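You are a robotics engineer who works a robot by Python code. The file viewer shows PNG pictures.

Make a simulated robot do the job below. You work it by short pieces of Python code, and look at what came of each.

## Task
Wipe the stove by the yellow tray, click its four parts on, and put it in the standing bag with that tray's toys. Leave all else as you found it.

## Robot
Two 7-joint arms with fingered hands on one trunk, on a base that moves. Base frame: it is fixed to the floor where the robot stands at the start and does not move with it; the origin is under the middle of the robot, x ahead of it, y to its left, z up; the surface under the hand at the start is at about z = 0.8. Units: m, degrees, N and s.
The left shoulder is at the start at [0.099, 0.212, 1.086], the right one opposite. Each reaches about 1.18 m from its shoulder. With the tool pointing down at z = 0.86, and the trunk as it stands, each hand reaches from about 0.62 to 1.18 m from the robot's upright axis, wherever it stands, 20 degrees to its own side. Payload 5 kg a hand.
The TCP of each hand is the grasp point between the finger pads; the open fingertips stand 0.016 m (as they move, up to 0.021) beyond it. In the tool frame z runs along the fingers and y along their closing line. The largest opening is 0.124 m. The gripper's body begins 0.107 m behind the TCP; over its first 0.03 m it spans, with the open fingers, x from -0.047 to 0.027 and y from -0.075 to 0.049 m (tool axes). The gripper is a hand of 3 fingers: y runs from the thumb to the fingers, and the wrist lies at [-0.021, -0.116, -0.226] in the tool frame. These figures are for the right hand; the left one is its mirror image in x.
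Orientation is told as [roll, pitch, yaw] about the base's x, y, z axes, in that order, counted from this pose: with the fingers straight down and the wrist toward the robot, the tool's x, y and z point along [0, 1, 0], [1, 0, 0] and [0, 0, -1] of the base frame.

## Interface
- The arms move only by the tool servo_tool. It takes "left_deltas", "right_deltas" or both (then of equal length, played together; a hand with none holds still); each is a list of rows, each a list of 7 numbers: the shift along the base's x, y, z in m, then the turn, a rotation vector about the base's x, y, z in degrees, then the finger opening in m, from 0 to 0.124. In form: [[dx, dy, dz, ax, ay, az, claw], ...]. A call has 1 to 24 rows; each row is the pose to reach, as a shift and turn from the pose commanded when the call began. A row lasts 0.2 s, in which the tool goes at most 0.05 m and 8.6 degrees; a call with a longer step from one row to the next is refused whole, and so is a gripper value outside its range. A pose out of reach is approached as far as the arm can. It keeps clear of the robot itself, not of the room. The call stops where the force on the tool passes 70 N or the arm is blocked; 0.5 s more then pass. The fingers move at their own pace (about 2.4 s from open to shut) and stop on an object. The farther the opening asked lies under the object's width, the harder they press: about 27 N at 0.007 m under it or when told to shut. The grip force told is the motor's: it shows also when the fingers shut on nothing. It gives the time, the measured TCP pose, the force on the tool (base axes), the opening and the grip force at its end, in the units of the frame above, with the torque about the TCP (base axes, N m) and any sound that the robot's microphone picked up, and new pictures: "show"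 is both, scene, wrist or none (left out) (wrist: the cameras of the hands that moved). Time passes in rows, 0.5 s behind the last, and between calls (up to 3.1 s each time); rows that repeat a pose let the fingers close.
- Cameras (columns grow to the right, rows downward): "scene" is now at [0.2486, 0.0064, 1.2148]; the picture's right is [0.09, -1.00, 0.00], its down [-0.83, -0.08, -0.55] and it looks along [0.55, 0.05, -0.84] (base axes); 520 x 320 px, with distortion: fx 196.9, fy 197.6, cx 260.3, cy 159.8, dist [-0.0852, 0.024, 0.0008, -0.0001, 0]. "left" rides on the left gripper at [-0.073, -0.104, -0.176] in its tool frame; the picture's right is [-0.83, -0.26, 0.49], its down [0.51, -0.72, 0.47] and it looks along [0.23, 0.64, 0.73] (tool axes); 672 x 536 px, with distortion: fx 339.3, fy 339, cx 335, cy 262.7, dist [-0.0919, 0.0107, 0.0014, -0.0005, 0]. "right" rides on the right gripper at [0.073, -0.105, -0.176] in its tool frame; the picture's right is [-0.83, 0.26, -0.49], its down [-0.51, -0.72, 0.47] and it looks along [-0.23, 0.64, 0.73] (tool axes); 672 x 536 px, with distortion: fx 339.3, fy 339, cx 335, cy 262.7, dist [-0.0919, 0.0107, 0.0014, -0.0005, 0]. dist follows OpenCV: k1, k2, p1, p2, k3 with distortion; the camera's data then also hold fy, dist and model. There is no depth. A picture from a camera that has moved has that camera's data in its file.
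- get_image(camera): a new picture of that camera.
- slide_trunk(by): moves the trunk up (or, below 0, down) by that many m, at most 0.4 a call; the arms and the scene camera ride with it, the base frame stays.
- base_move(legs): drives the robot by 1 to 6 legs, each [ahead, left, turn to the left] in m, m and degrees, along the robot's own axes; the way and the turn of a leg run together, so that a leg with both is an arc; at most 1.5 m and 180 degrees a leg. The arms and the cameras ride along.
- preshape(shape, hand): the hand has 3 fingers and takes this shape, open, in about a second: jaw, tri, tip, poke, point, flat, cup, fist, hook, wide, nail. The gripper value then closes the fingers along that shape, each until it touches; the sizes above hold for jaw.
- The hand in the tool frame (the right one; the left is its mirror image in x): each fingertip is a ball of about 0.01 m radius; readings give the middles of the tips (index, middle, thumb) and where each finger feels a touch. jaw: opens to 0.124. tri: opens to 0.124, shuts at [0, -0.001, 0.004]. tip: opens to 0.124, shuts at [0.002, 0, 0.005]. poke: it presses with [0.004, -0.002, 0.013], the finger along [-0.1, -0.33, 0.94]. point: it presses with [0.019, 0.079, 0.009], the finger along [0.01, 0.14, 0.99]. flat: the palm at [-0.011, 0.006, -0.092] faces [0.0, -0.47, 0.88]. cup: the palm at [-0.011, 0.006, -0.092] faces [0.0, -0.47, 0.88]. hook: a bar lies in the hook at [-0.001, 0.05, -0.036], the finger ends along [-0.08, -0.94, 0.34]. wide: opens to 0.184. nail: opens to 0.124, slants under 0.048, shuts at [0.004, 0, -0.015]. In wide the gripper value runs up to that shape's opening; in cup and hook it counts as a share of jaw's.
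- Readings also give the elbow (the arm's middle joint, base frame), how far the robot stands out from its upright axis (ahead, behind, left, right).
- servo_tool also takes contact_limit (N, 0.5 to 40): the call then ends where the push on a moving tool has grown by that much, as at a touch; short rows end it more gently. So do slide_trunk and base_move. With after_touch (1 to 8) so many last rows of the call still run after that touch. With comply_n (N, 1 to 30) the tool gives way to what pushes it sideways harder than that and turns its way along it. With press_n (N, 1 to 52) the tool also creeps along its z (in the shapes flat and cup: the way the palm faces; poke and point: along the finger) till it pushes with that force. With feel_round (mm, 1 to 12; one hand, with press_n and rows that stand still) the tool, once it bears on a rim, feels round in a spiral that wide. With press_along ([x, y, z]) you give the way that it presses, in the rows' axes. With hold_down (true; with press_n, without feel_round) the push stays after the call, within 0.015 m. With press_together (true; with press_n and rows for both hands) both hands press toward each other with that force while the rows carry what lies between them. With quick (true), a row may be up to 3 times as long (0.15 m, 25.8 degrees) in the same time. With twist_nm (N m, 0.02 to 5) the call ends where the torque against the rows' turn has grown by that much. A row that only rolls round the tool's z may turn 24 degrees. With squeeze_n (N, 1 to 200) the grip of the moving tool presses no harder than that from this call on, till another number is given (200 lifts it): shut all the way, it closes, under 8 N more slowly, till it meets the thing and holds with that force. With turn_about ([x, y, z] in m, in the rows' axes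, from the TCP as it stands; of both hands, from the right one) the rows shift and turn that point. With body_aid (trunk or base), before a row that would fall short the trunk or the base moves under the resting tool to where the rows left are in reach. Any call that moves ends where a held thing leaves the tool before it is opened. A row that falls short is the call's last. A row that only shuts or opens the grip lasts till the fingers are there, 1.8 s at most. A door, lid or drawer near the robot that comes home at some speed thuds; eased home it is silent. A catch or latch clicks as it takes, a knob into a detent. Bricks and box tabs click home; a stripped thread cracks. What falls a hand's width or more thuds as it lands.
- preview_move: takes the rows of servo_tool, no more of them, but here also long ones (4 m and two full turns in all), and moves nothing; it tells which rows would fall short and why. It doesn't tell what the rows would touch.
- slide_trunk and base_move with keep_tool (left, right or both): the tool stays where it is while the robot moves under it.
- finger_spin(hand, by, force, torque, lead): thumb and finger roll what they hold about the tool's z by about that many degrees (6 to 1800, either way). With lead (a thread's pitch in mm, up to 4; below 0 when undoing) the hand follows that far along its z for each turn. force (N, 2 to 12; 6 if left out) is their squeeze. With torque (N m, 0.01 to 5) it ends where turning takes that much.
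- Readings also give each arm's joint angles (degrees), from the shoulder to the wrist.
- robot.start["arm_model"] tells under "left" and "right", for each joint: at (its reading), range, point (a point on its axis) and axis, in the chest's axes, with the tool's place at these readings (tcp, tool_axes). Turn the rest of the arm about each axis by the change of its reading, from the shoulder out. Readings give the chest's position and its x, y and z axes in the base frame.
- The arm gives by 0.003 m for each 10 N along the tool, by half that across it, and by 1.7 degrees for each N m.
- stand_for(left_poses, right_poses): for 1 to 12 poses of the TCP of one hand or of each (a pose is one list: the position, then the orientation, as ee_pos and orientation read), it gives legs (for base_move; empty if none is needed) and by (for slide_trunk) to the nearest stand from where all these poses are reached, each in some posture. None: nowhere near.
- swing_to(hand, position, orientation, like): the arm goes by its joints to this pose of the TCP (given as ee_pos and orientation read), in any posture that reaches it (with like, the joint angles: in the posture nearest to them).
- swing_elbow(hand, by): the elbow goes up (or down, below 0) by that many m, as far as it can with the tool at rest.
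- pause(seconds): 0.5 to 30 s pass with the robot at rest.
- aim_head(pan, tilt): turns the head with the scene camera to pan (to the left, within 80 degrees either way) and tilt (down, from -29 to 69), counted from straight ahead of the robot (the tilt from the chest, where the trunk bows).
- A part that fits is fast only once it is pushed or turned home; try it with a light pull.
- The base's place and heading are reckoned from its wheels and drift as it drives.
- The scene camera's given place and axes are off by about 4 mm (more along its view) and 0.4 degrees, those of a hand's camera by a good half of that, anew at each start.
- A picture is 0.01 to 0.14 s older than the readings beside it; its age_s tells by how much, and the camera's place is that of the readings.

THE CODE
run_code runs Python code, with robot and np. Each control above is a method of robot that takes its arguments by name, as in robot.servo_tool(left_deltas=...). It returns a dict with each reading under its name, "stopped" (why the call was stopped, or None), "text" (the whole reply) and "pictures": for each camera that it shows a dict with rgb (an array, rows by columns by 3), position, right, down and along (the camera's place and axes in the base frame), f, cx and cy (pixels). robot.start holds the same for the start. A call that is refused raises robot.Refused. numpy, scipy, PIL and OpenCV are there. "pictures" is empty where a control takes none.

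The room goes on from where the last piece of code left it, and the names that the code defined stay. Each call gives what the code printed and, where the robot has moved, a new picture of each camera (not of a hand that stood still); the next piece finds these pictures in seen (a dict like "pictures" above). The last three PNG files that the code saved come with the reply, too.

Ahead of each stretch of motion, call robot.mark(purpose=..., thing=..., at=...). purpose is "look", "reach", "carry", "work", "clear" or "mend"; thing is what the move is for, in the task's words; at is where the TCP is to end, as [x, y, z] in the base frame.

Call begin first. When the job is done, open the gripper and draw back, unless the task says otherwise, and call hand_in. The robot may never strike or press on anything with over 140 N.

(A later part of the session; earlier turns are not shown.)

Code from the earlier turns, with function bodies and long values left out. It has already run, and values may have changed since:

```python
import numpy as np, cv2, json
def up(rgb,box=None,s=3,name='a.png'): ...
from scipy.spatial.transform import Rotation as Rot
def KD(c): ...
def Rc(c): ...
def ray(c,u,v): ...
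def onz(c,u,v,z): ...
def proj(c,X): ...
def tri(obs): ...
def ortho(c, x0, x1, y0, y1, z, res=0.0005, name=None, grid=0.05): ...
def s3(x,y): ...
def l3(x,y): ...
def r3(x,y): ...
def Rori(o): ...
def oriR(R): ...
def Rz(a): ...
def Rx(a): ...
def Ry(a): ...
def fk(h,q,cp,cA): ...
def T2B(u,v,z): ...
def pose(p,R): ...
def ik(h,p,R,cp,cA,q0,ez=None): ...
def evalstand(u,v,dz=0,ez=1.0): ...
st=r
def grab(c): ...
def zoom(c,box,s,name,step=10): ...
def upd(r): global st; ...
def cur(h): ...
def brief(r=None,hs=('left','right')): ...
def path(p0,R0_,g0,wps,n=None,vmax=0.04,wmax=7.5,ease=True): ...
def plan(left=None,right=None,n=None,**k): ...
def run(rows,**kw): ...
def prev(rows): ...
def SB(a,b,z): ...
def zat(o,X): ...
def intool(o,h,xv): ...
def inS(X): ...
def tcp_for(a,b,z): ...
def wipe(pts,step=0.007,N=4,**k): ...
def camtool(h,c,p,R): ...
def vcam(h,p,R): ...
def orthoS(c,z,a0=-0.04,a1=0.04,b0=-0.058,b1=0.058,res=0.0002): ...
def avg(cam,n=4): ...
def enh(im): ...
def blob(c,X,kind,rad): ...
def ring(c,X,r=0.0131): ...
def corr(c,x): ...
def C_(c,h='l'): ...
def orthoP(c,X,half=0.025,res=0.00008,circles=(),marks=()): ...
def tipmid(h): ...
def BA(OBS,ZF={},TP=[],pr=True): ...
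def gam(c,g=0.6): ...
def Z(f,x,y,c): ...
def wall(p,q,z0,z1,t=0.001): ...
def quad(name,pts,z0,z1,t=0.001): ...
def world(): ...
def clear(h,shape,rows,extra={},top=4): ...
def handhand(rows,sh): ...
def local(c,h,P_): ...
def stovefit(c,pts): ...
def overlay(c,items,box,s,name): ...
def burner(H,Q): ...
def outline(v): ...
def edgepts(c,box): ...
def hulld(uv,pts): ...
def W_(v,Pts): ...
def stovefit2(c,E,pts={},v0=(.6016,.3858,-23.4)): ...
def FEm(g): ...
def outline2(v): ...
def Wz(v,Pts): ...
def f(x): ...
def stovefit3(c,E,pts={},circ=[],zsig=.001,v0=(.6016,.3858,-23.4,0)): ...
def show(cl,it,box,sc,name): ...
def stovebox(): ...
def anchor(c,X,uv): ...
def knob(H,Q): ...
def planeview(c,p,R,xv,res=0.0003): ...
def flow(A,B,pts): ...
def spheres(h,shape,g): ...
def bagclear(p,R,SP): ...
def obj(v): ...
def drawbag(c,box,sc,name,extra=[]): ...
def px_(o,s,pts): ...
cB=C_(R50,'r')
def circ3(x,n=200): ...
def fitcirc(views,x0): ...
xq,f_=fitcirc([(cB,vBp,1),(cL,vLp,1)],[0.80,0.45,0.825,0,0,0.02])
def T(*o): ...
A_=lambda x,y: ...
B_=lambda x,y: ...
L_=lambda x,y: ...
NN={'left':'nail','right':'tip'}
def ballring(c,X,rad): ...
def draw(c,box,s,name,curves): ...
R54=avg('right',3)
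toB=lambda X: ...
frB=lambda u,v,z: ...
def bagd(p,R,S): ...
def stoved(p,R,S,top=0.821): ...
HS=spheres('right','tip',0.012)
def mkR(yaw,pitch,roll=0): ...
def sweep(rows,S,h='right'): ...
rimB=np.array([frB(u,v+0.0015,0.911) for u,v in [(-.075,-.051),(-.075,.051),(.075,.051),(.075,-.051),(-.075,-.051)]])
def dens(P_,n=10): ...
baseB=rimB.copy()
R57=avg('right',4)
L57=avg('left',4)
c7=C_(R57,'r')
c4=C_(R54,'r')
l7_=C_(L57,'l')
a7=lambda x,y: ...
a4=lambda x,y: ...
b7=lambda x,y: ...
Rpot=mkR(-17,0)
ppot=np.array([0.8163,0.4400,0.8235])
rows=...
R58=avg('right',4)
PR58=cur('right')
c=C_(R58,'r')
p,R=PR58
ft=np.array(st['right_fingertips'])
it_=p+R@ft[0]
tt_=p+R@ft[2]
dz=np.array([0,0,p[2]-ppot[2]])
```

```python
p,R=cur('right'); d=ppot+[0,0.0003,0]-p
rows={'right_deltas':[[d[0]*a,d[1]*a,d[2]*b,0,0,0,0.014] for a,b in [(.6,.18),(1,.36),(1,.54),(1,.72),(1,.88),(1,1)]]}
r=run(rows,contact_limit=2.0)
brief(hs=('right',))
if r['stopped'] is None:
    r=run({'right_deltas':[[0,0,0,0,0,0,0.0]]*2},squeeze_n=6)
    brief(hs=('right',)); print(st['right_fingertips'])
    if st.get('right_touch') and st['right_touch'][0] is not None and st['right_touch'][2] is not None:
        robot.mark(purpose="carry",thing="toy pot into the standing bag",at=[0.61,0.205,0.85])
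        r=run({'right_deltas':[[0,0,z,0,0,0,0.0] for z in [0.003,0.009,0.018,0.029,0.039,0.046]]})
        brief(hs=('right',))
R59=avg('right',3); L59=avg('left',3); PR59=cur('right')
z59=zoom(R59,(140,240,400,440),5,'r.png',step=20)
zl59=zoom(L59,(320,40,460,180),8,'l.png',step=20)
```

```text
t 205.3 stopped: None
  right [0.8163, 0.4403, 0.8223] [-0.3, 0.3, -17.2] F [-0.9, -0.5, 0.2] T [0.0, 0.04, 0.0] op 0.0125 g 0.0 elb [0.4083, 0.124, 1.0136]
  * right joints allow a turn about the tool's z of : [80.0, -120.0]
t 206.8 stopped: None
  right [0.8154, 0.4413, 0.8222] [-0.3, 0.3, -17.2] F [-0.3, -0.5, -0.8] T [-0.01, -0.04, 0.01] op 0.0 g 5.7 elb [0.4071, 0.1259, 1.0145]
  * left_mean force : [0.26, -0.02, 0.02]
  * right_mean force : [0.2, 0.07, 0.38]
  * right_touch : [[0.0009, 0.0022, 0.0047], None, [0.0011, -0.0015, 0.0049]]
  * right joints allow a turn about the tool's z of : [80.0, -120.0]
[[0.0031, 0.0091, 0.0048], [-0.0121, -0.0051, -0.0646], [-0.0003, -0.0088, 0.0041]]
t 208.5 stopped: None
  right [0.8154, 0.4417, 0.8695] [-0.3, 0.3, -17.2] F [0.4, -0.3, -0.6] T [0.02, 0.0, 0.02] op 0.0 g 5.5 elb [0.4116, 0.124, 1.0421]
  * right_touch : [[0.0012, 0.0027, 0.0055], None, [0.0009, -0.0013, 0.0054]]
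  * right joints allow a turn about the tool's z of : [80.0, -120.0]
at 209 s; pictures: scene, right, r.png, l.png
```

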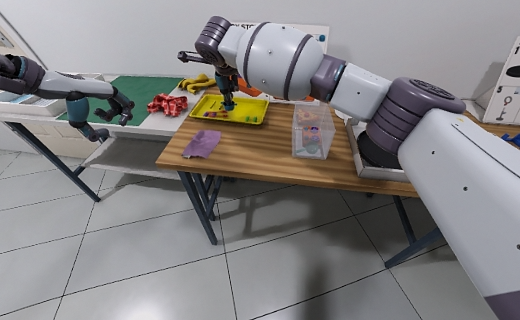

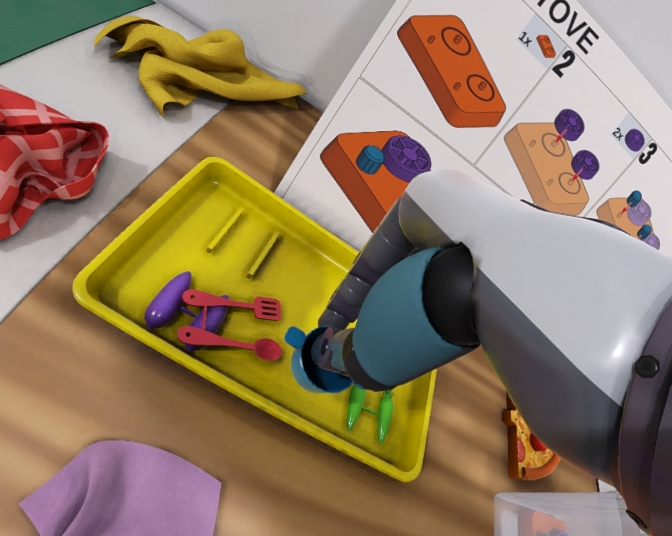

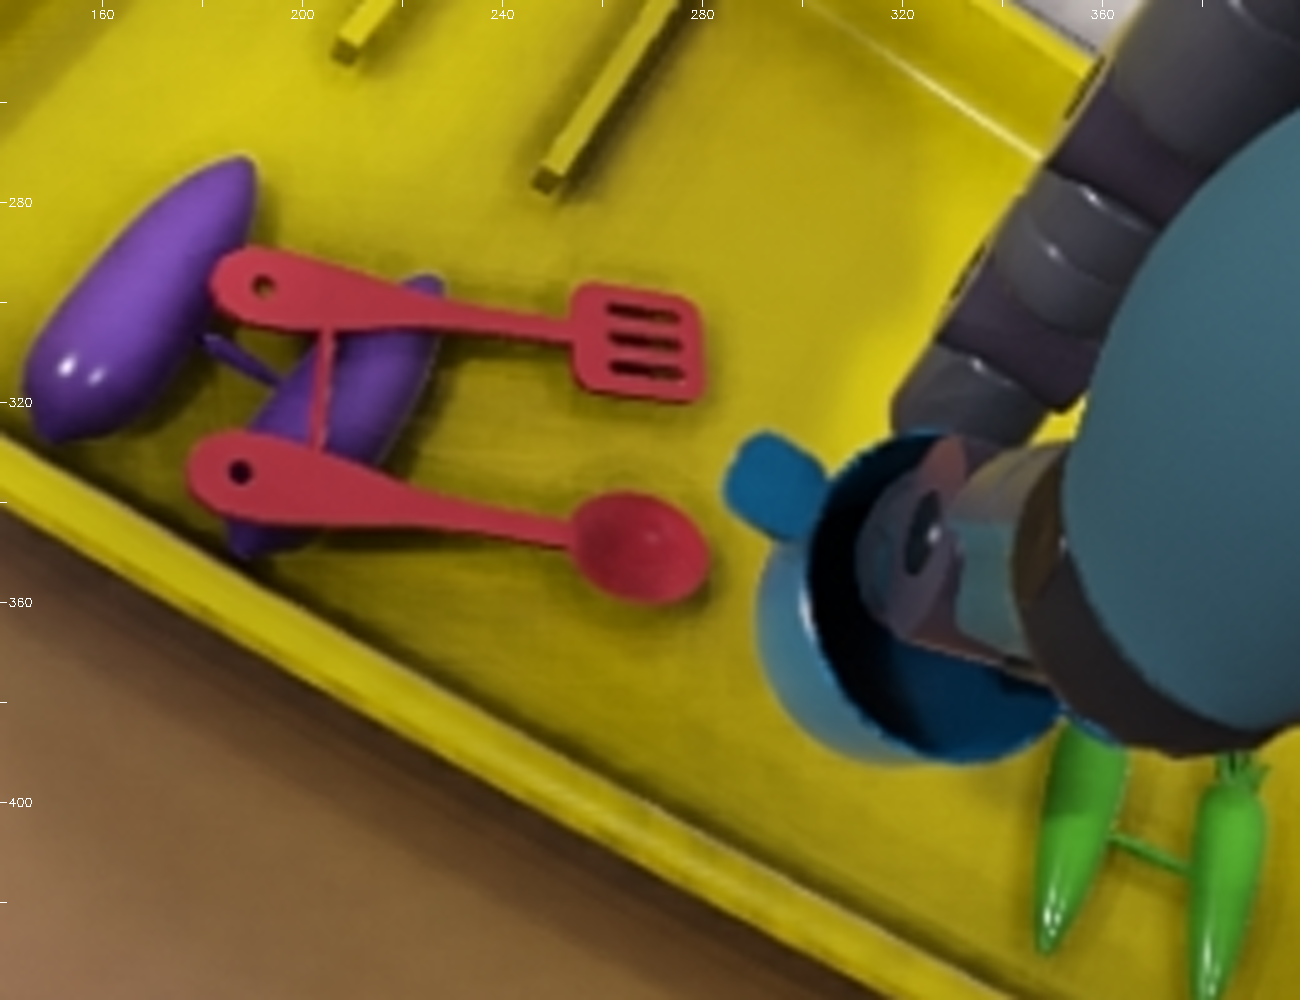

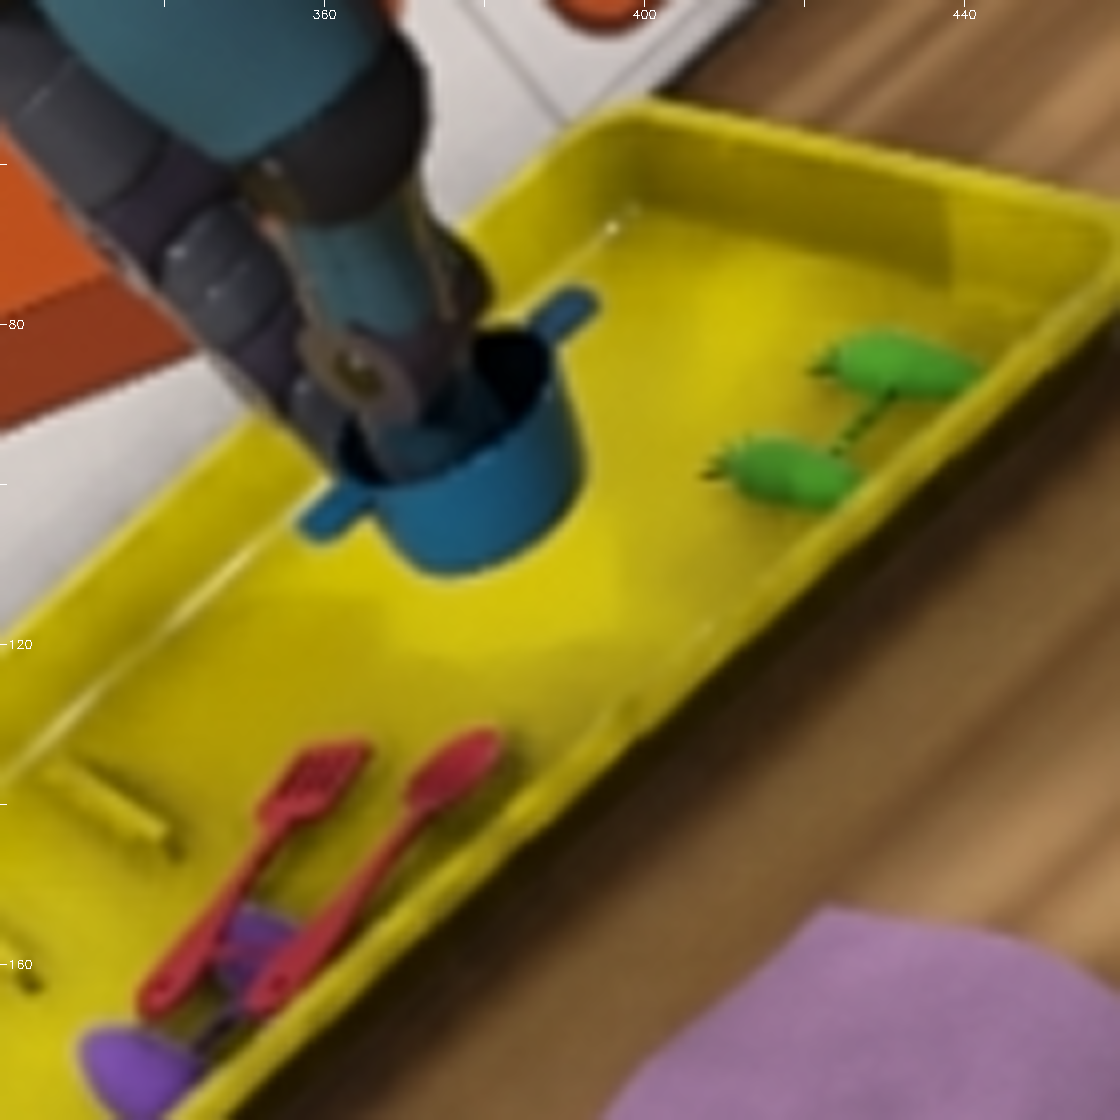

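```python
c=C_(R59,'r'); cl_=C_(L59,'l'); p,R=PR59
vC=px_((140,240),5,[(930,433),(850,462),(808,560),(840,690),(950,762),(1040,735)])
vL2=px_((320,40),8,[(510,328),(552,370),(520,425),(450,472),(370,485),(338,450)])
xq3,f_=fitcirc([(c,vC,1),(cl_,vL2,1)],[0.80,0.447,0.872,0,0.2,0.02]); print(xq3,f_, R.T@(xq3[:3]-p))
nrm=Rot.from_rotvec([xq3[3],xq3[4],0]).as_matrix()[:,2]; print(nrm)
POT=[(R.T@(X-p),0.001,'potrim') for X in circ3(xq3,13)]+[(R.T@(X-0.023*nrm-p),0.001,'potbot') for X in circ3(np.r_[xq3[:5],0.018],13)]
for xy in [(770,480)]:
    lug=tri([(c,*px_((140,240),5,[xy])[0]),(cl_,*px_((320,40),8,[(325,520)])[0])])[0]
POT+=[(R.T@(lug-p),0.007,'lug'),(R.T@(2*xq3[:3]-lug-p),0.007,'lug')]; print(POT[-2:])
Rin=mkR(-17,6); pin=frB(-0.015,0.001,0.852)
print(bagd(pin,Rin,HS+POT)[:5], stoved(pin,Rin,HS+POT)[:3], min(toB(pin+Rin@q)[2] for q,_,_ in POT))
rows=plan(right=[(np.array([0.78,0.40,0.93]),mkR(-17,2),0.0),(np.array([0.70,0.30,0.966]),mkR(-17,4),0.0),(np.r_[pin[:2],0.952],Rin,0.0)],vmax=0.036)
sw=sweep(rows,HS+POT); print(sw); prev(rows)
if min(sw)[0]>0.012:
    r=run(rows)
    brief(hs=('right',))
    R60=avg('right',3); PR60=cur('right'); c=C_(R60,'r'); p,R=PR60
    draw(c,(150,180,480,520),3,'r.png',[(dens(rimB),'red'),(dens(baseB),'blue')]+[(p+R@q,'white') for q,_,_ in POT])
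```

```text
[0.7989 0.4474 0.8697 0.0468 0.0027 0.0199 0.     0.    ] [0.25 0.43 0.11 0.52 0.09 0.6  0.98 0.5  0.27 0.14 1.45 1.44 0.   0.  ] [ 0.0005 -0.0175 -0.0001]
[ 0.0027 -0.0468  0.9989]
[(array([ 0.0259, -0.0155,  0.001 ]), 0.007, 'lug'), (array([-0.0249, -0.0195, -0.0011]), 0.007, 'lug')]
[(np.float64(0.0071386101915902785), 'tMCP'), (np.float64(0.016343618162535677), 'tIP'), (np.float64(0.018168877418129385), 'lug'), (np.float64(0.0189310872634528), 'mPIP'), (np.float64(0.019211013251117227), 'lug')] [(np.float64(0.0038978726906589434), 'itip'), (np.float64(0.006677750599438085), 'potbot'), (np.float64(0.0068576165657369135), 'potbot')] 0.8288576165657369
[(0.1882, 'lug'), (0.1688, 'lug'), (0.1484, 'lug'), (0.1262, 'lug'), (0.1029, 'lug'), (0.0809, 'lug'), (0.0579, 'potbot'), (0.0368, 'potbot'), (0.028, 'potbot'), (0.0258, 'potbot'), (0.0304, 'potbot'), (0.0298, 'potbot')]
12 rows: every row is in reach
right fingertips at the last pose, as now bent (base frame): [[0.626, 0.207, 0.945], [0.617, 0.193, 1.022], [0.607, 0.21, 0.948]]
t 211.4 stopped: None
  right [0.6174, 0.2058, 0.9517] [0.2, 5.7, -16.8] F [0.3, 0.7, 0.0] T [-0.02, 0.0, 0.02] op 0.0 g 5.8 elb [0.2484, -0.1088, 1.0563]
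  * right_touch : [[0.0006, 0.0015, 0.0052], None, [0.0006, -0.0005, 0.0043]]
  * right joints allow a turn about the tool's z of : [130.0, -220.0]
at 211 s; pictures: scene, right, r.png
```

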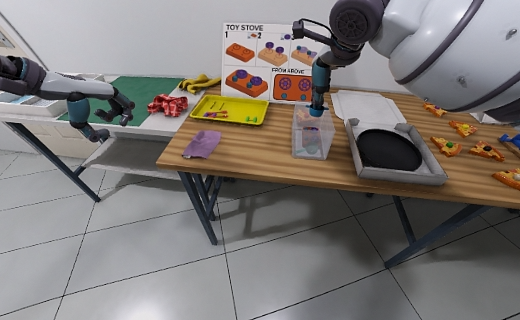

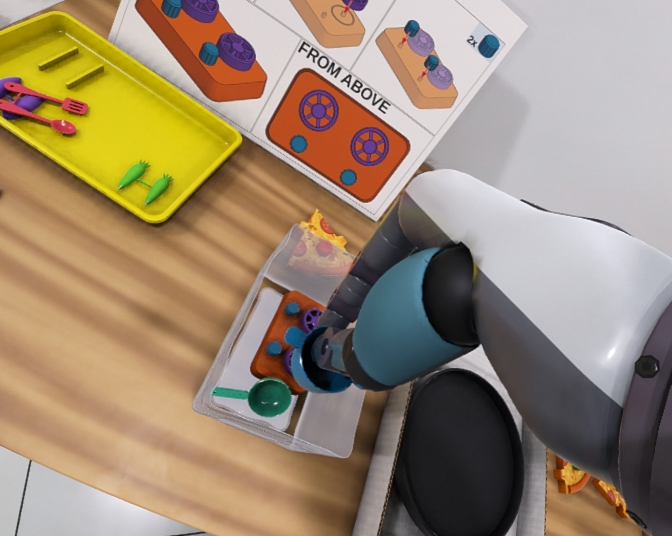

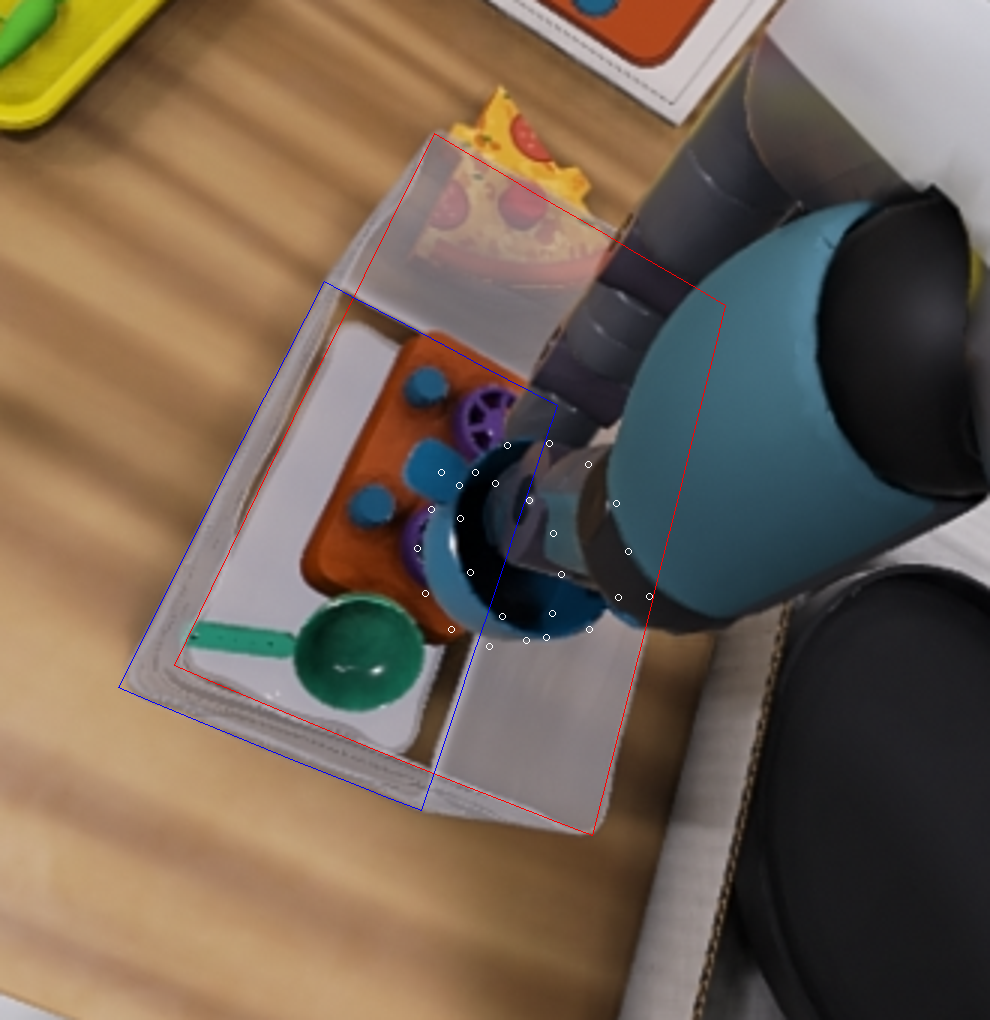

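```python
Rin=mkR(-17,14); pin=frB(-0.022,-0.002,0.838)
print(bagd(pin,Rin,HS+POT)[:4], stoved(pin,Rin,HS+POT)[:3])
rows=plan(right=[(np.r_[pin[:2],0.91],Rin,0.0),(np.r_[pin[:2],0.862],Rin,0.0)],n=7)
print(sweep(rows,HS+POT))
r=run(rows)
rows={'right_deltas':[[0,0,-z,0,0,0,0.0] for z in [0.005,0.010,0.015,0.019,0.022]]}
r=run(rows,contact_limit=1.5)
brief(hs=('right',))
R61=avg('right',3)
zoom(R61,(150,150,500,500),3,'r.png',step=50)
```

```text
[(np.float64(0.00797567225187069), 'tMCP'), (np.float64(0.01047548451795587), 'mMCP'), (np.float64(0.012460114440899617), 'potbot'), (np.float64(0.012501908578766624), 'potbot')] [(np.float64(-0.0072830363146883705), 'itip'), (np.float64(-0.00016253273856819874), 'potbot'), (np.float64(-0.00016253273856819874), 'potbot')]
[(0.0247, 'potbot'), (0.0156, 'potbot'), (0.0127, 'potbot'), (0.0125, 'potbot'), (0.0125, 'potbot'), (0.0125, 'potbot'), (0.0125, 'potbot')]
t 214.5 stopped: None
  right [0.6073, 0.206, 0.8382] [-0.1, 14.2, -17.4] F [0.1, -0.2, 0.4] T [-0.01, -0.01, -0.01] op 0.0 g 5.8 elb [0.2412, -0.1075, 1.0061]
  * right_touch : [[0.0008, 0.0023, 0.0049], None, [0.001, -0.001, 0.0052]]
  * right joints allow a turn about the tool's z of : [130.0, -210.0]
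at 215 s; pictures: scene, right, r.png
```

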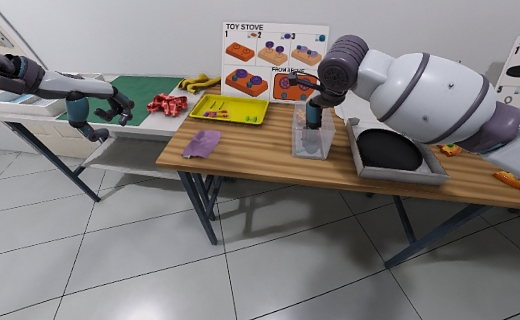

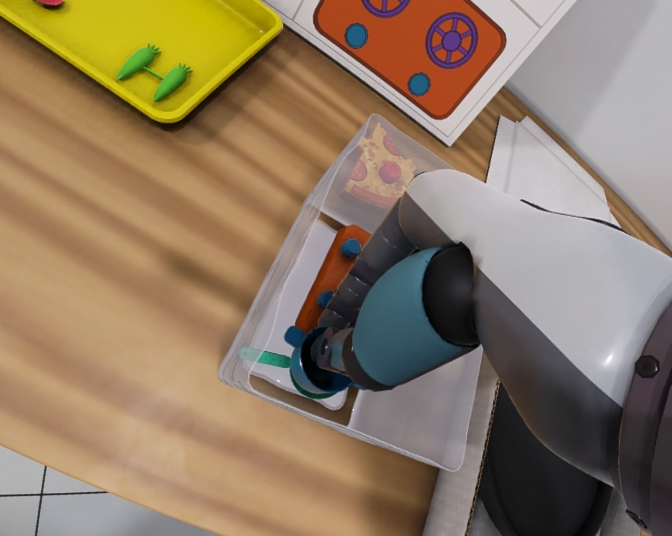

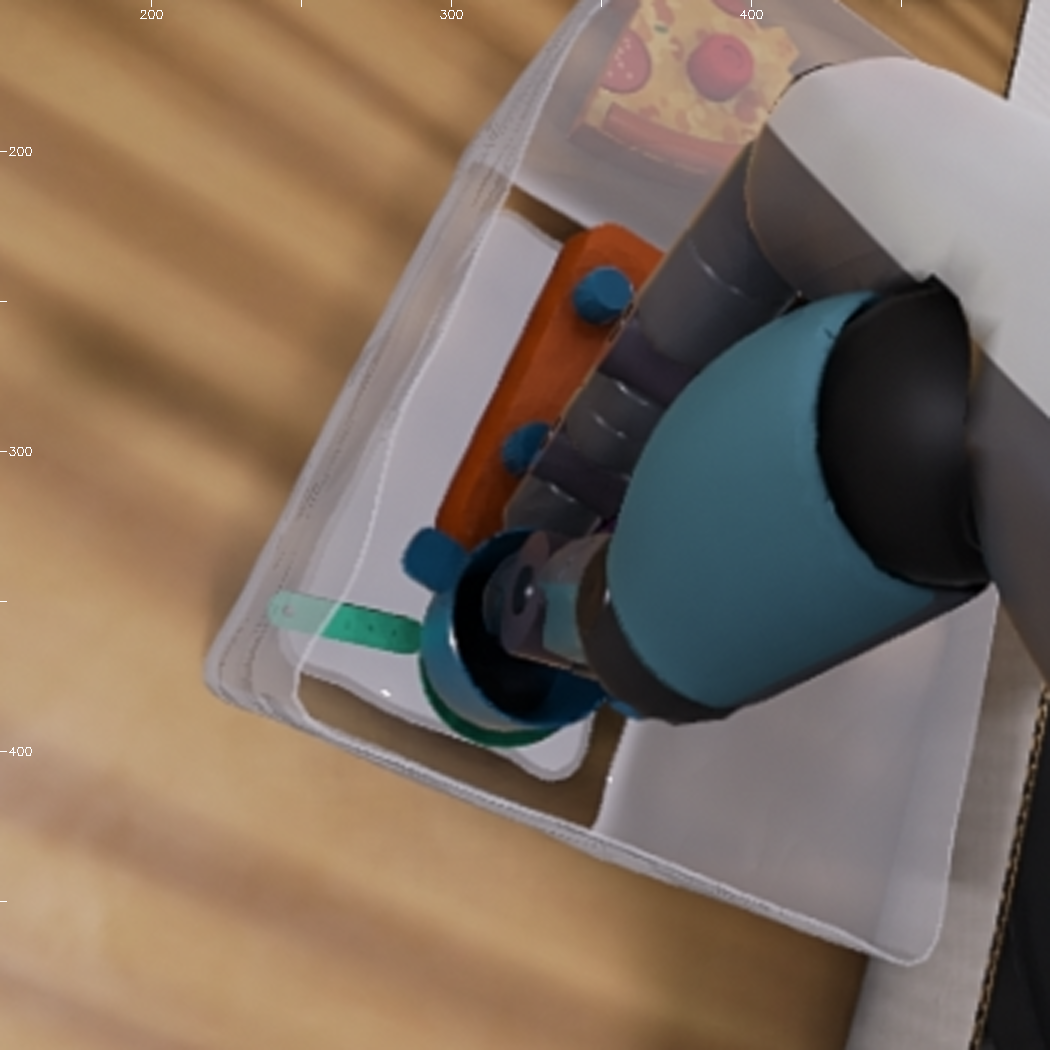

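```python
robot.mark(purpose="clear",thing="toy pot in the standing bag",at=[0.607,0.206,0.95])
rows={'right_deltas':[[0,0,0,0,0,0,0.009]]*2+[[0,0,z,0,0,0,0.009] for z in [0.004,0.012,0.026,0.046,0.068,0.088,0.103,0.112]]}
r=run(rows)
brief(hs=('right',))
R62=avg('right',4); PR62=cur('right'); L62=avg('left',4)
zoom(R62,(170,170,420,440),4,'r.png',step=20)
c9=C_(R59,'r'); l9=C_(L59,'l')
a9=lambda x,y:(c9,(140,240),5,x,y); a0_=lambda x,y:(cB,(30,180),6,x,y); b9=lambda x,y:(l9,(320,40),8,x,y)
for nm,o in [('spat hole',(a9(264,286),a0_(441,274),b9(168,998))),('spoon hole',(a9(240,471),a0_(384,473),b9(280,988))),('spat neck',(a9(572,332),a0_(862,364),b9(285,815))),('spoon neck',(a9(572,537),a0_(830,587),b9(418,808))),
             ('bar far',(a9(326,330),a0_(523,332))),('bar near',(a9(317,447),a0_(495,462))),('eggL far',(a9(245,163),a0_(470,150))),('eggL near',(a9(50,438),a0_(172,432))),('eggR far',(a9(432,282),a0_(700,298))),('eggR near',(a9(240,553),a0_(405,578))),('ebarL',(a9(203,341),a0_(385,335))),('ebarR',(a9(280,383),a0_(485,395)))]:
    print(nm,T(*o[:2]),T(*o)[0])
ortho(c9,0.76,0.90,0.42,0.62,0.812,res=0.0002,name='o.png',grid=0.02)
```

```text
t 218.1 stopped: None
  right [0.6073, 0.2083, 0.9528] [-0.1, 14.1, -17.4] F [-0.7, -0.4, 0.5] T [0.02, 0.04, 0.02] op 0.0065 g 0.1 elb [0.2592, -0.1042, 1.0664]
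  * right joints allow a turn about the tool's z of : [140.0, -200.0]
spat hole (array([0.8411, 0.529 , 0.8167]), [0.0009, 0.0009]) [0.8422 0.5287 0.8128]
spoon hole (array([0.8154, 0.526 , 0.8152]), [0.0006, 0.0006]) [0.8146 0.5254 0.8154]
spat neck (array([0.8486, 0.4829, 0.8105]), [0.0004, 0.0004]) [0.8482 0.4822 0.8094]
spoon neck (array([0.8168, 0.4787, 0.8112]), [0.0001, 0.0001]) [0.8169 0.4781 0.8098]
bar far (array([0.8381, 0.5191, 0.814 ]), [0.0007, 0.0007]) [0.8381 0.5191 0.814 ]
bar near (array([0.8217, 0.5167, 0.8123]), [0.0007, 0.0007]) [0.8217 0.5167 0.8123]
eggL far (array([0.8654, 0.535 , 0.8061]), [0.0002, 0.0002]) [0.8654 0.535  0.8061]
eggL near (array([0.8184, 0.5499, 0.8052]), [0.0003, 0.0003]) [0.8184 0.5499 0.8052]
eggR far (array([0.8543, 0.504 , 0.8051]), [0.0001, 0.0001]) [0.8543 0.504  0.8051]
eggR near (array([0.8085, 0.5224, 0.8039]), [0.0, 0.0]) [0.8085 0.5224 0.8039]
ebarL (array([0.836 , 0.5341, 0.8072]), [0.0, 0.0]) [0.836  0.5341 0.8072]
ebarR (array([0.8336, 0.5223, 0.8039]), [0.0, 0.0]) [0.8336 0.5223 0.8039]
at 218 s; pictures: scene, right, r.png, o.png
```

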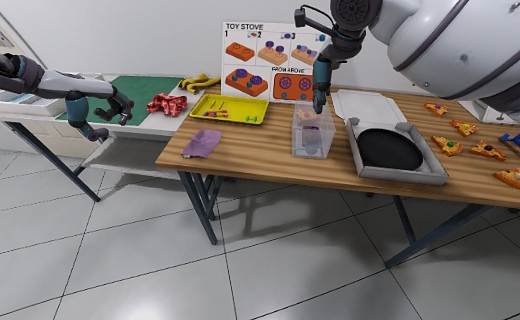

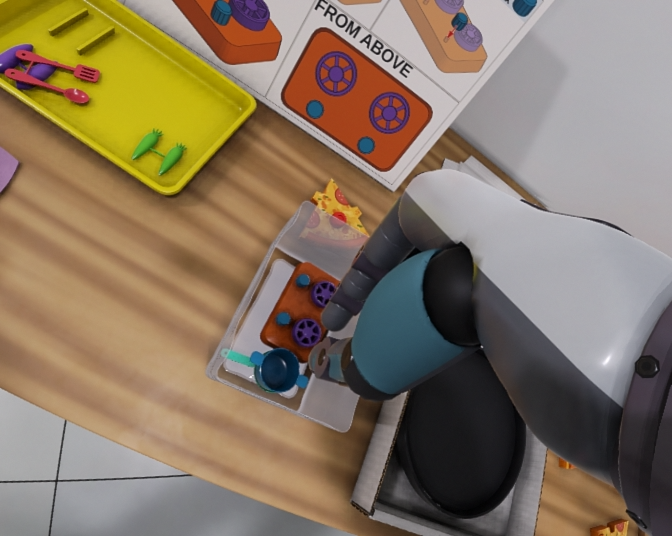

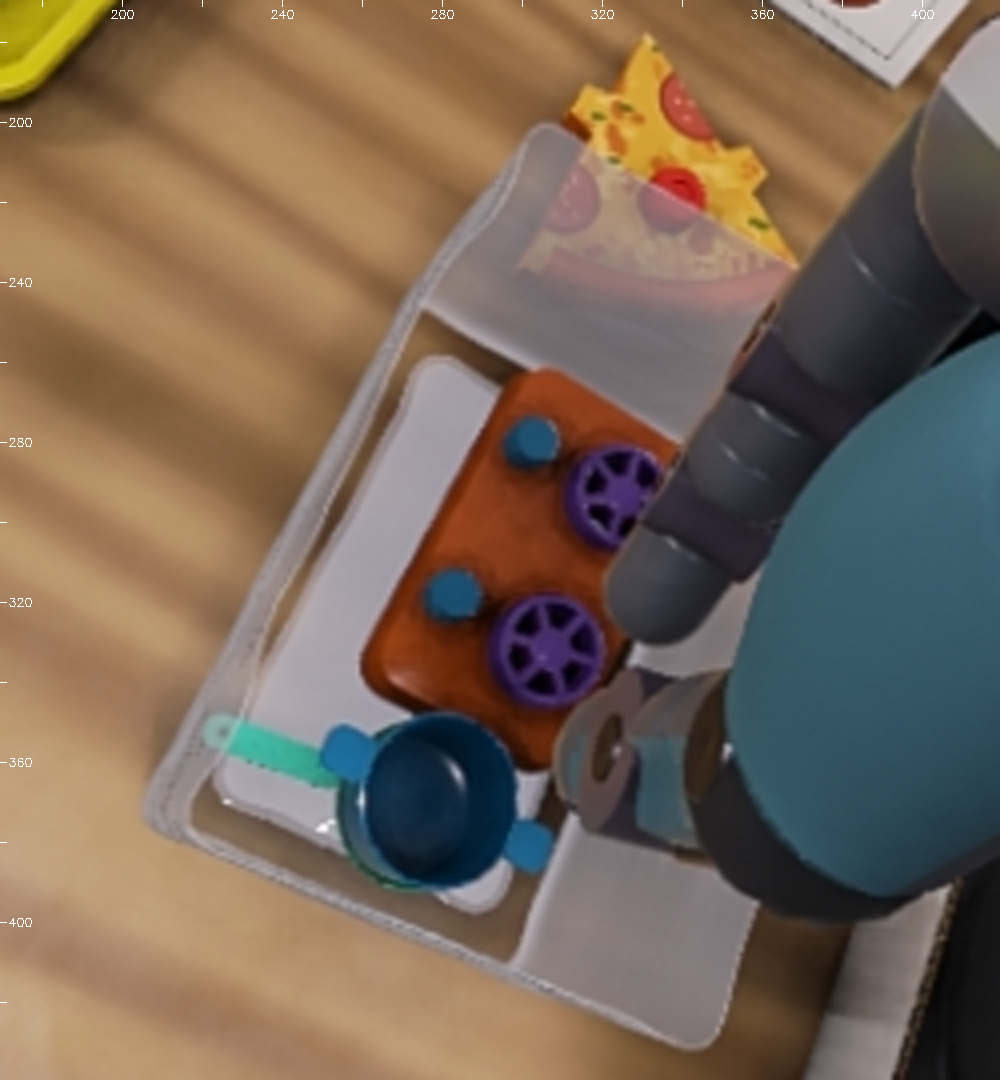

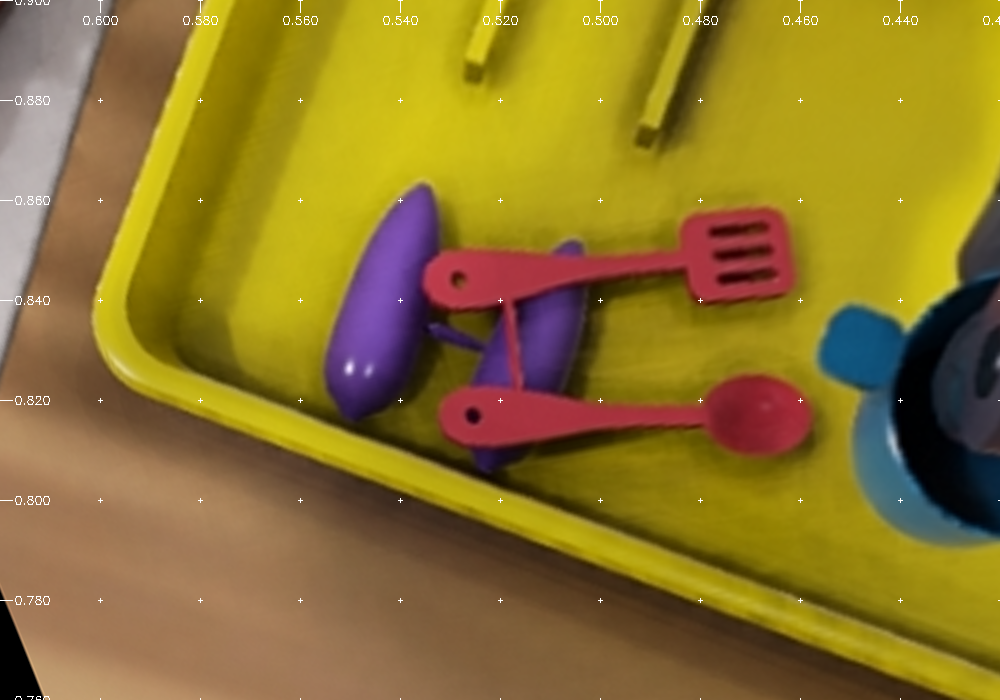

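```python
Rsp=mkR(5,0); psp=np.array([0.8332,0.4868,0.8195])
robot.mark(purpose="reach",thing="toy spatula and spoon in the yellow tray",at=list(psp))
rows=plan(right=[(np.array([0.70,0.32,0.957]),mkR(-12,9),0.016),(np.array([0.81,0.455,0.905]),mkR(1,2),0.038),(psp+[0,0,0.03],Rsp,0.043)],vmax=0.042)
print(min(sweep(rows,HS))); prev(rows); clear('right','tip',rows); handhand(rows,NN)
r=run(rows)
brief(hs=('right',)); print(st['right_fingertips'])
R63=avg('right',4); PR63=cur('right'); c=C_(R63,'r'); p,R=PR63; L63=avg('left',3)
ft=np.array(st['right_fingertips'])+[0,0,0.005]
it_=p+R@ft[0]; tt_=p+R@ft[2]; dz=np.array([0,0,p[2]-psp[2]])
print(it_-dz,tt_-dz)
draw(c,(210,260,400,430),6,'r.png',[(ballring(c,it_,.009),'red'),(ballring(c,tt_,.01),'red'),(ballring(c,it_-dz,.009),'cyan'),(ballring(c,tt_-dz,.01),'cyan'),(it_-dz,'cyan'),(tt_-dz,'cyan'),(np.array([[0.8482,0.4822,0.810],[0.8415,0.529,0.816]]),'white'),(np.array([[0.8168,0.4785,0.811],[0.815,0.526,0.816]]),'white')])
```

```text
(0.0252, 'itip')
12 rows: every row is in reach
right fingertips at the last pose, as now bent (base frame): [[0.848, 0.49, 0.842], [0.831, 0.474, 0.905], [0.819, 0.485, 0.844]]
right clearance [('tray3', (0.0205, 'ttip', 11)), ('bag3', (0.0232, 'itip', 1)), ('bag0', (0.0425, 'ttip', 0)), ('bag2', (0.0521, 'iDIP', 2))]
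hand-hand (0.1348, 'iPIP', 'cam', 11)
t 220.9 stopped: None
  right [0.834, 0.4867, 0.8494] [-0.1, 0.3, 4.9] F [-0.2, 0.3, 0.8] T [-0.01, -0.01, -0.01] op 0.0386 g 0.1 elb [0.4153, 0.1411, 1.0248]
  * right joints allow a turn about the tool's z of : [80.0, -90.0]
[[-0.0002, 0.0302, 0.0041], [-0.0116, -0.004, -0.057], [-0.0007, -0.0323, 0.004]]
[0.8641 0.4891 0.8102] [0.8018 0.4832 0.8107]
at 221 s; pictures: scene, right, r.png
```

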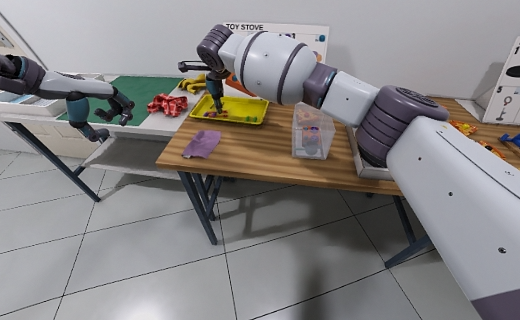

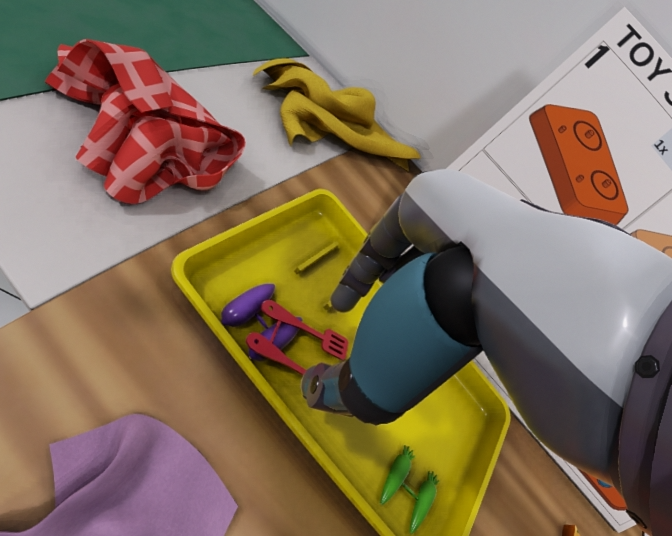

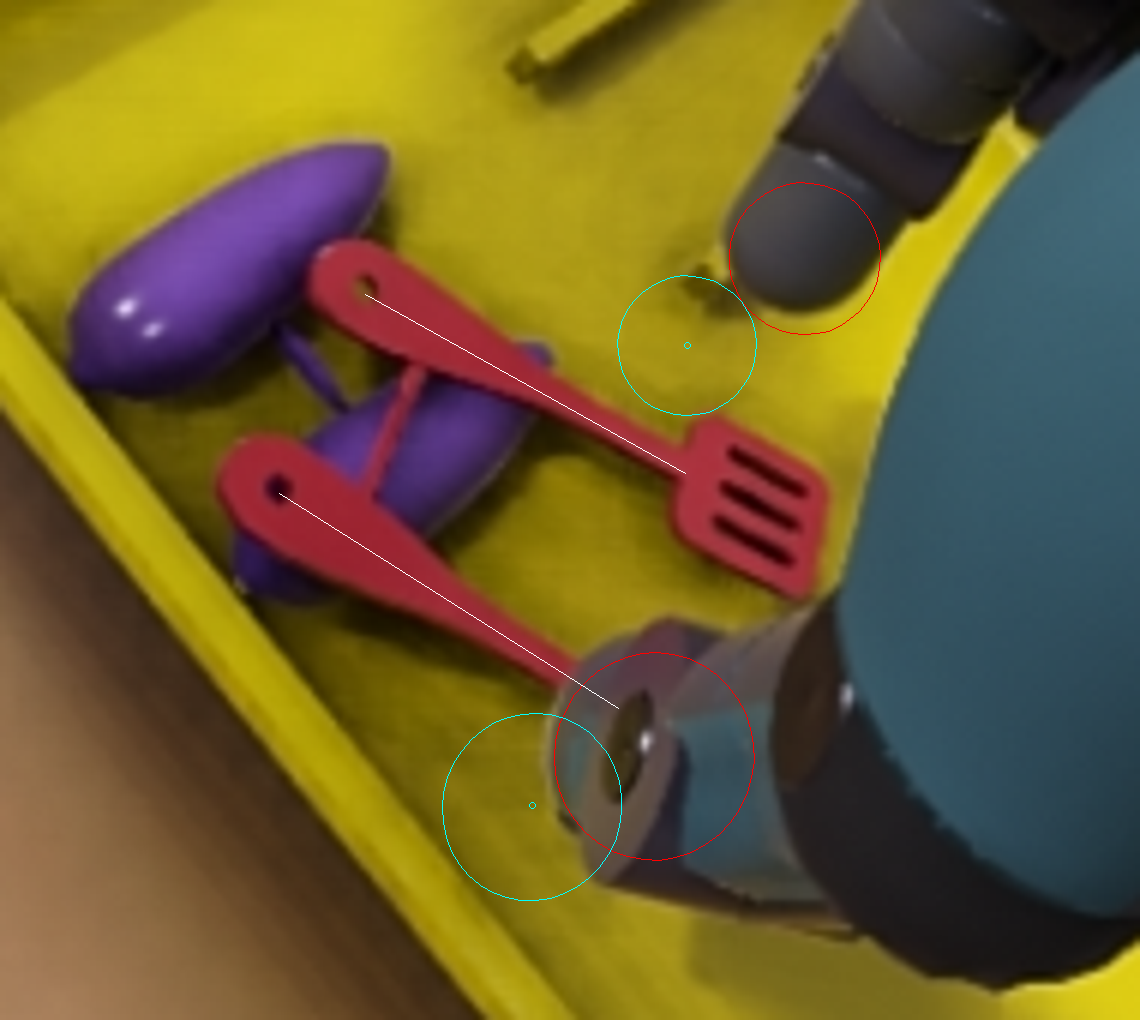

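```python
p,R=cur('right'); d=np.array([0.8333,0.4870,0.8192])-p
rows={'right_deltas':[[d[0]*a,d[1]*a,d[2]*b,0,0,0,0.043] for a,b in [(.6,.17),(1,.34),(1,.5),(1,.66),(1,.8),(1,.91),(1,1)]]}
r=run(rows,contact_limit=1.5)
brief(hs=('right',)); print(st['right_fingertips'])
R64=avg('right',3); L64=avg('left',3); PR64=cur('right')
zoom(R64,(210,260,400,430),6,'r.png',step=20)
zoom(L64,(300,80,420,200),9,'l.png',step=20)
```

```text
t 223.0 stopped: stopped in row 7 (right hand): the force on the tool changed by as much as was asked; the commanded pose now lies on the row's line, as far along as the tool got
  right [0.8338, 0.4861, 0.8202] [0.0, 0.2, 5.4] F [0.9, -0.8, 0.2] T [0.0, -0.01, 0.0] op 0.0414 g 0.2 elb [0.4113, 0.1377, 1.0114]
  * right_touch : [[0.0035, 0.0337, 0.0174], None, [0.0049, -0.0438, 0.0076]]
  * right joints allow a turn about the tool's z of : [80.0, -90.0]
  * stopped in row 7 (right hand) : the force on the tool changed by as much as was asked; the commanded pose now lies on the row's line, as far along as the tool got
[[-0.0002, 0.0302, 0.0041], [-0.0116, -0.004, -0.057], [0.0001, -0.0323, 0.0035]]
at 223 s; pictures: scene, right, r.png, l.png
```

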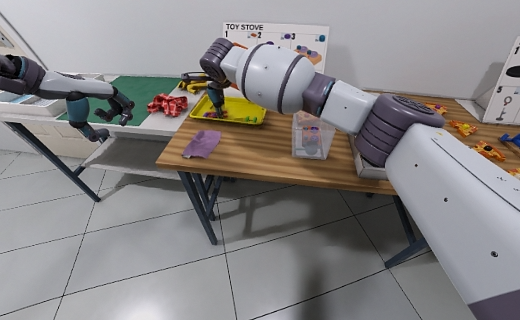

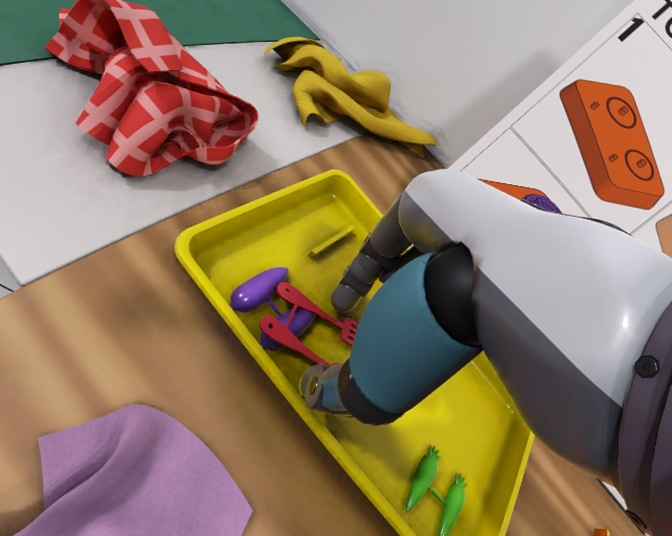

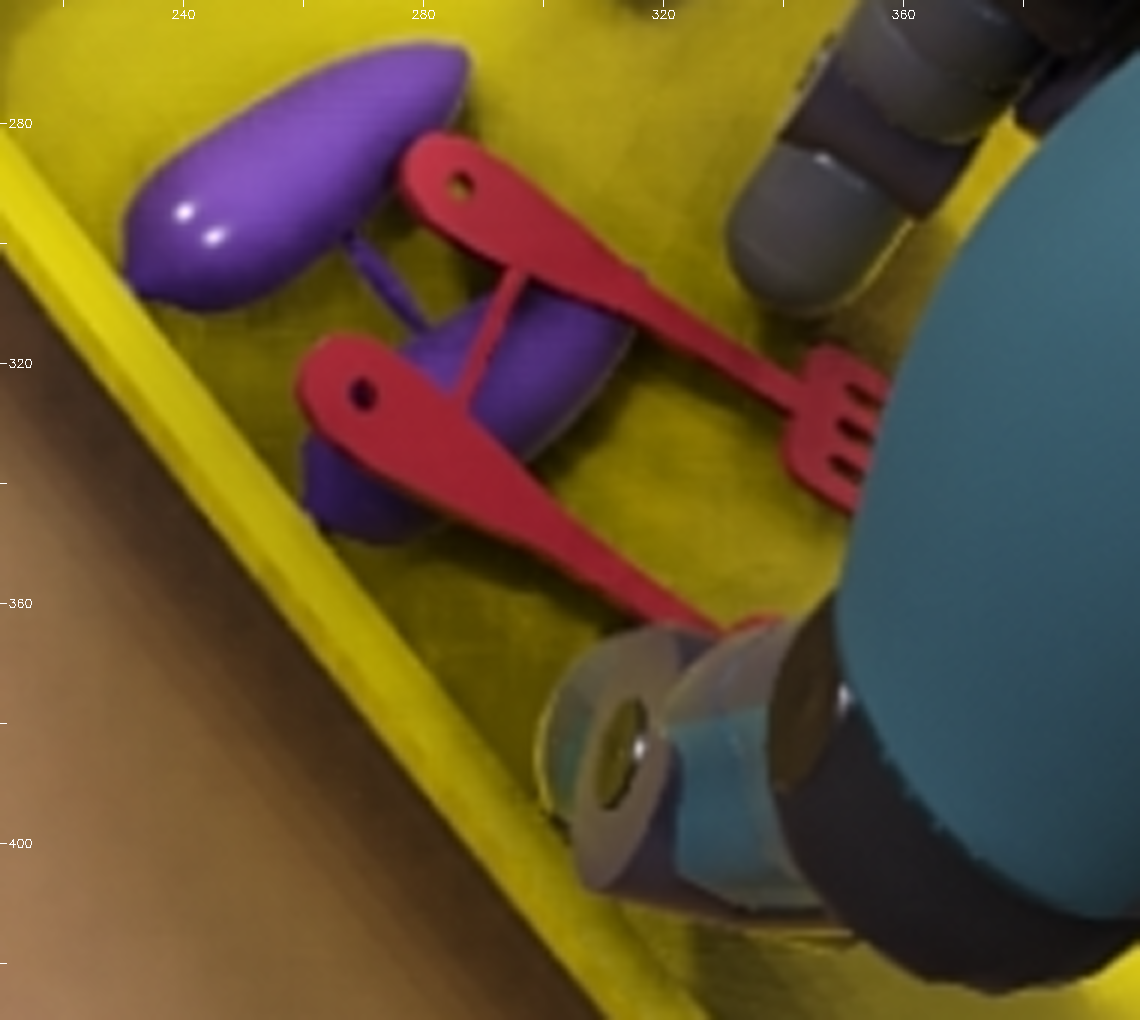

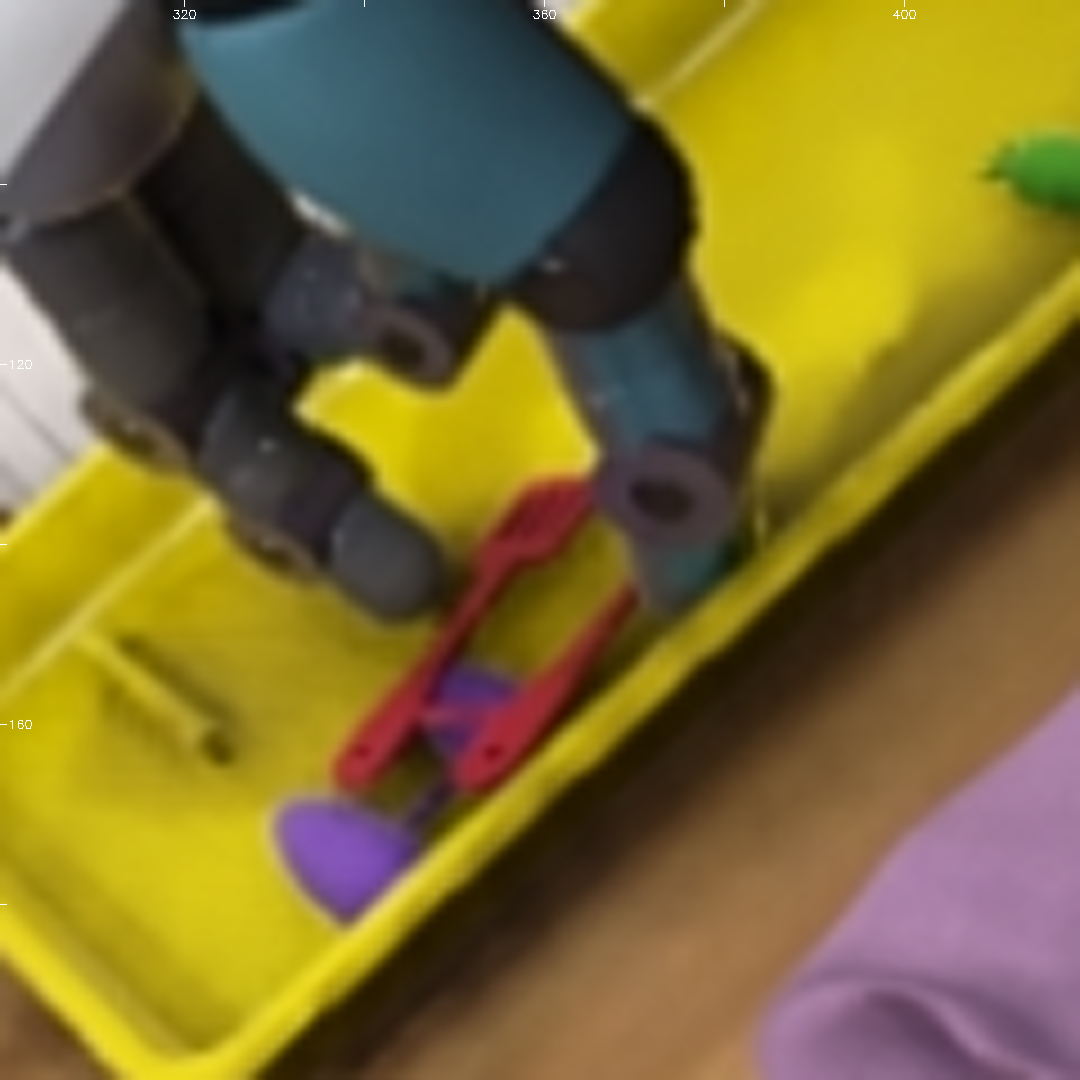

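```python
r=run({'right_deltas':[[0,0,0.0006,0,0,0,0.0]]*3},squeeze_n=6)
brief(hs=('right',)); print(st['right_fingertips'])
tch=st.get('right_touch')
if tch and tch[0] is not None and tch[2] is not None and st['right_opening']>0.02:
    robot.mark(purpose="carry",thing="toy spatula and spoon into the standing bag",at=[0.645,0.20,0.85])
    r=run({'right_deltas':[[0,0,z,0,0,0,0.0] for z in [0.003,0.009,0.018,0.029,0.039,0.046]]})
    brief(hs=('right',))
R65=avg('right',3); L65=avg('left',3); PR65=cur('right')
zoom(R65,(190,250,400,430),6,'r.png',step=20)
zoom(L65,(290,70,420,200),8,'l.png',step=20)
```

```text
t 224.1 stopped: None
  right [0.8323, 0.4864, 0.8216] [0.0, 0.2, 5.4] F [1.1, 0.0, 3.2] T [0.02, -0.02, 0.02] op 0.0307 g 4.6 elb [0.4113, 0.1377, 1.0114]
  * left_mean force : [0.25, -0.09, 0.21]
  * right_mean force : [0.14, -0.07, 1.42]
  * right_touch : [[0.0038, 0.0181, 0.0116], None, [0.001, -0.0185, 0.0101]]
  * right joints allow a turn about the tool's z of : [80.0, -90.0]
[[0.0015, 0.0222, 0.0049], [-0.012, -0.0048, -0.0603], [-0.0003, -0.0249, 0.0034]]
t 225.4 stopped: stopped in row 4 (right hand): the held thing left the tool; the commanded pose is now the measured one
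  right [0.8327, 0.4865, 0.8298] [0.0, 0.2, 5.4] F [-0.1, -0.1, 0.4] T [0.04, 0.0, -0.01] op 0.0133 g 0.1 elb [0.4122, 0.1422, 1.013]
  * right joints allow a turn about the tool's z of : [80.0, -90.0]
  * stopped in row 4 (right hand) : the held thing left the tool; the commanded pose is now the measured one
at 226 s; pictures: scene, right, r.png, l.png
```

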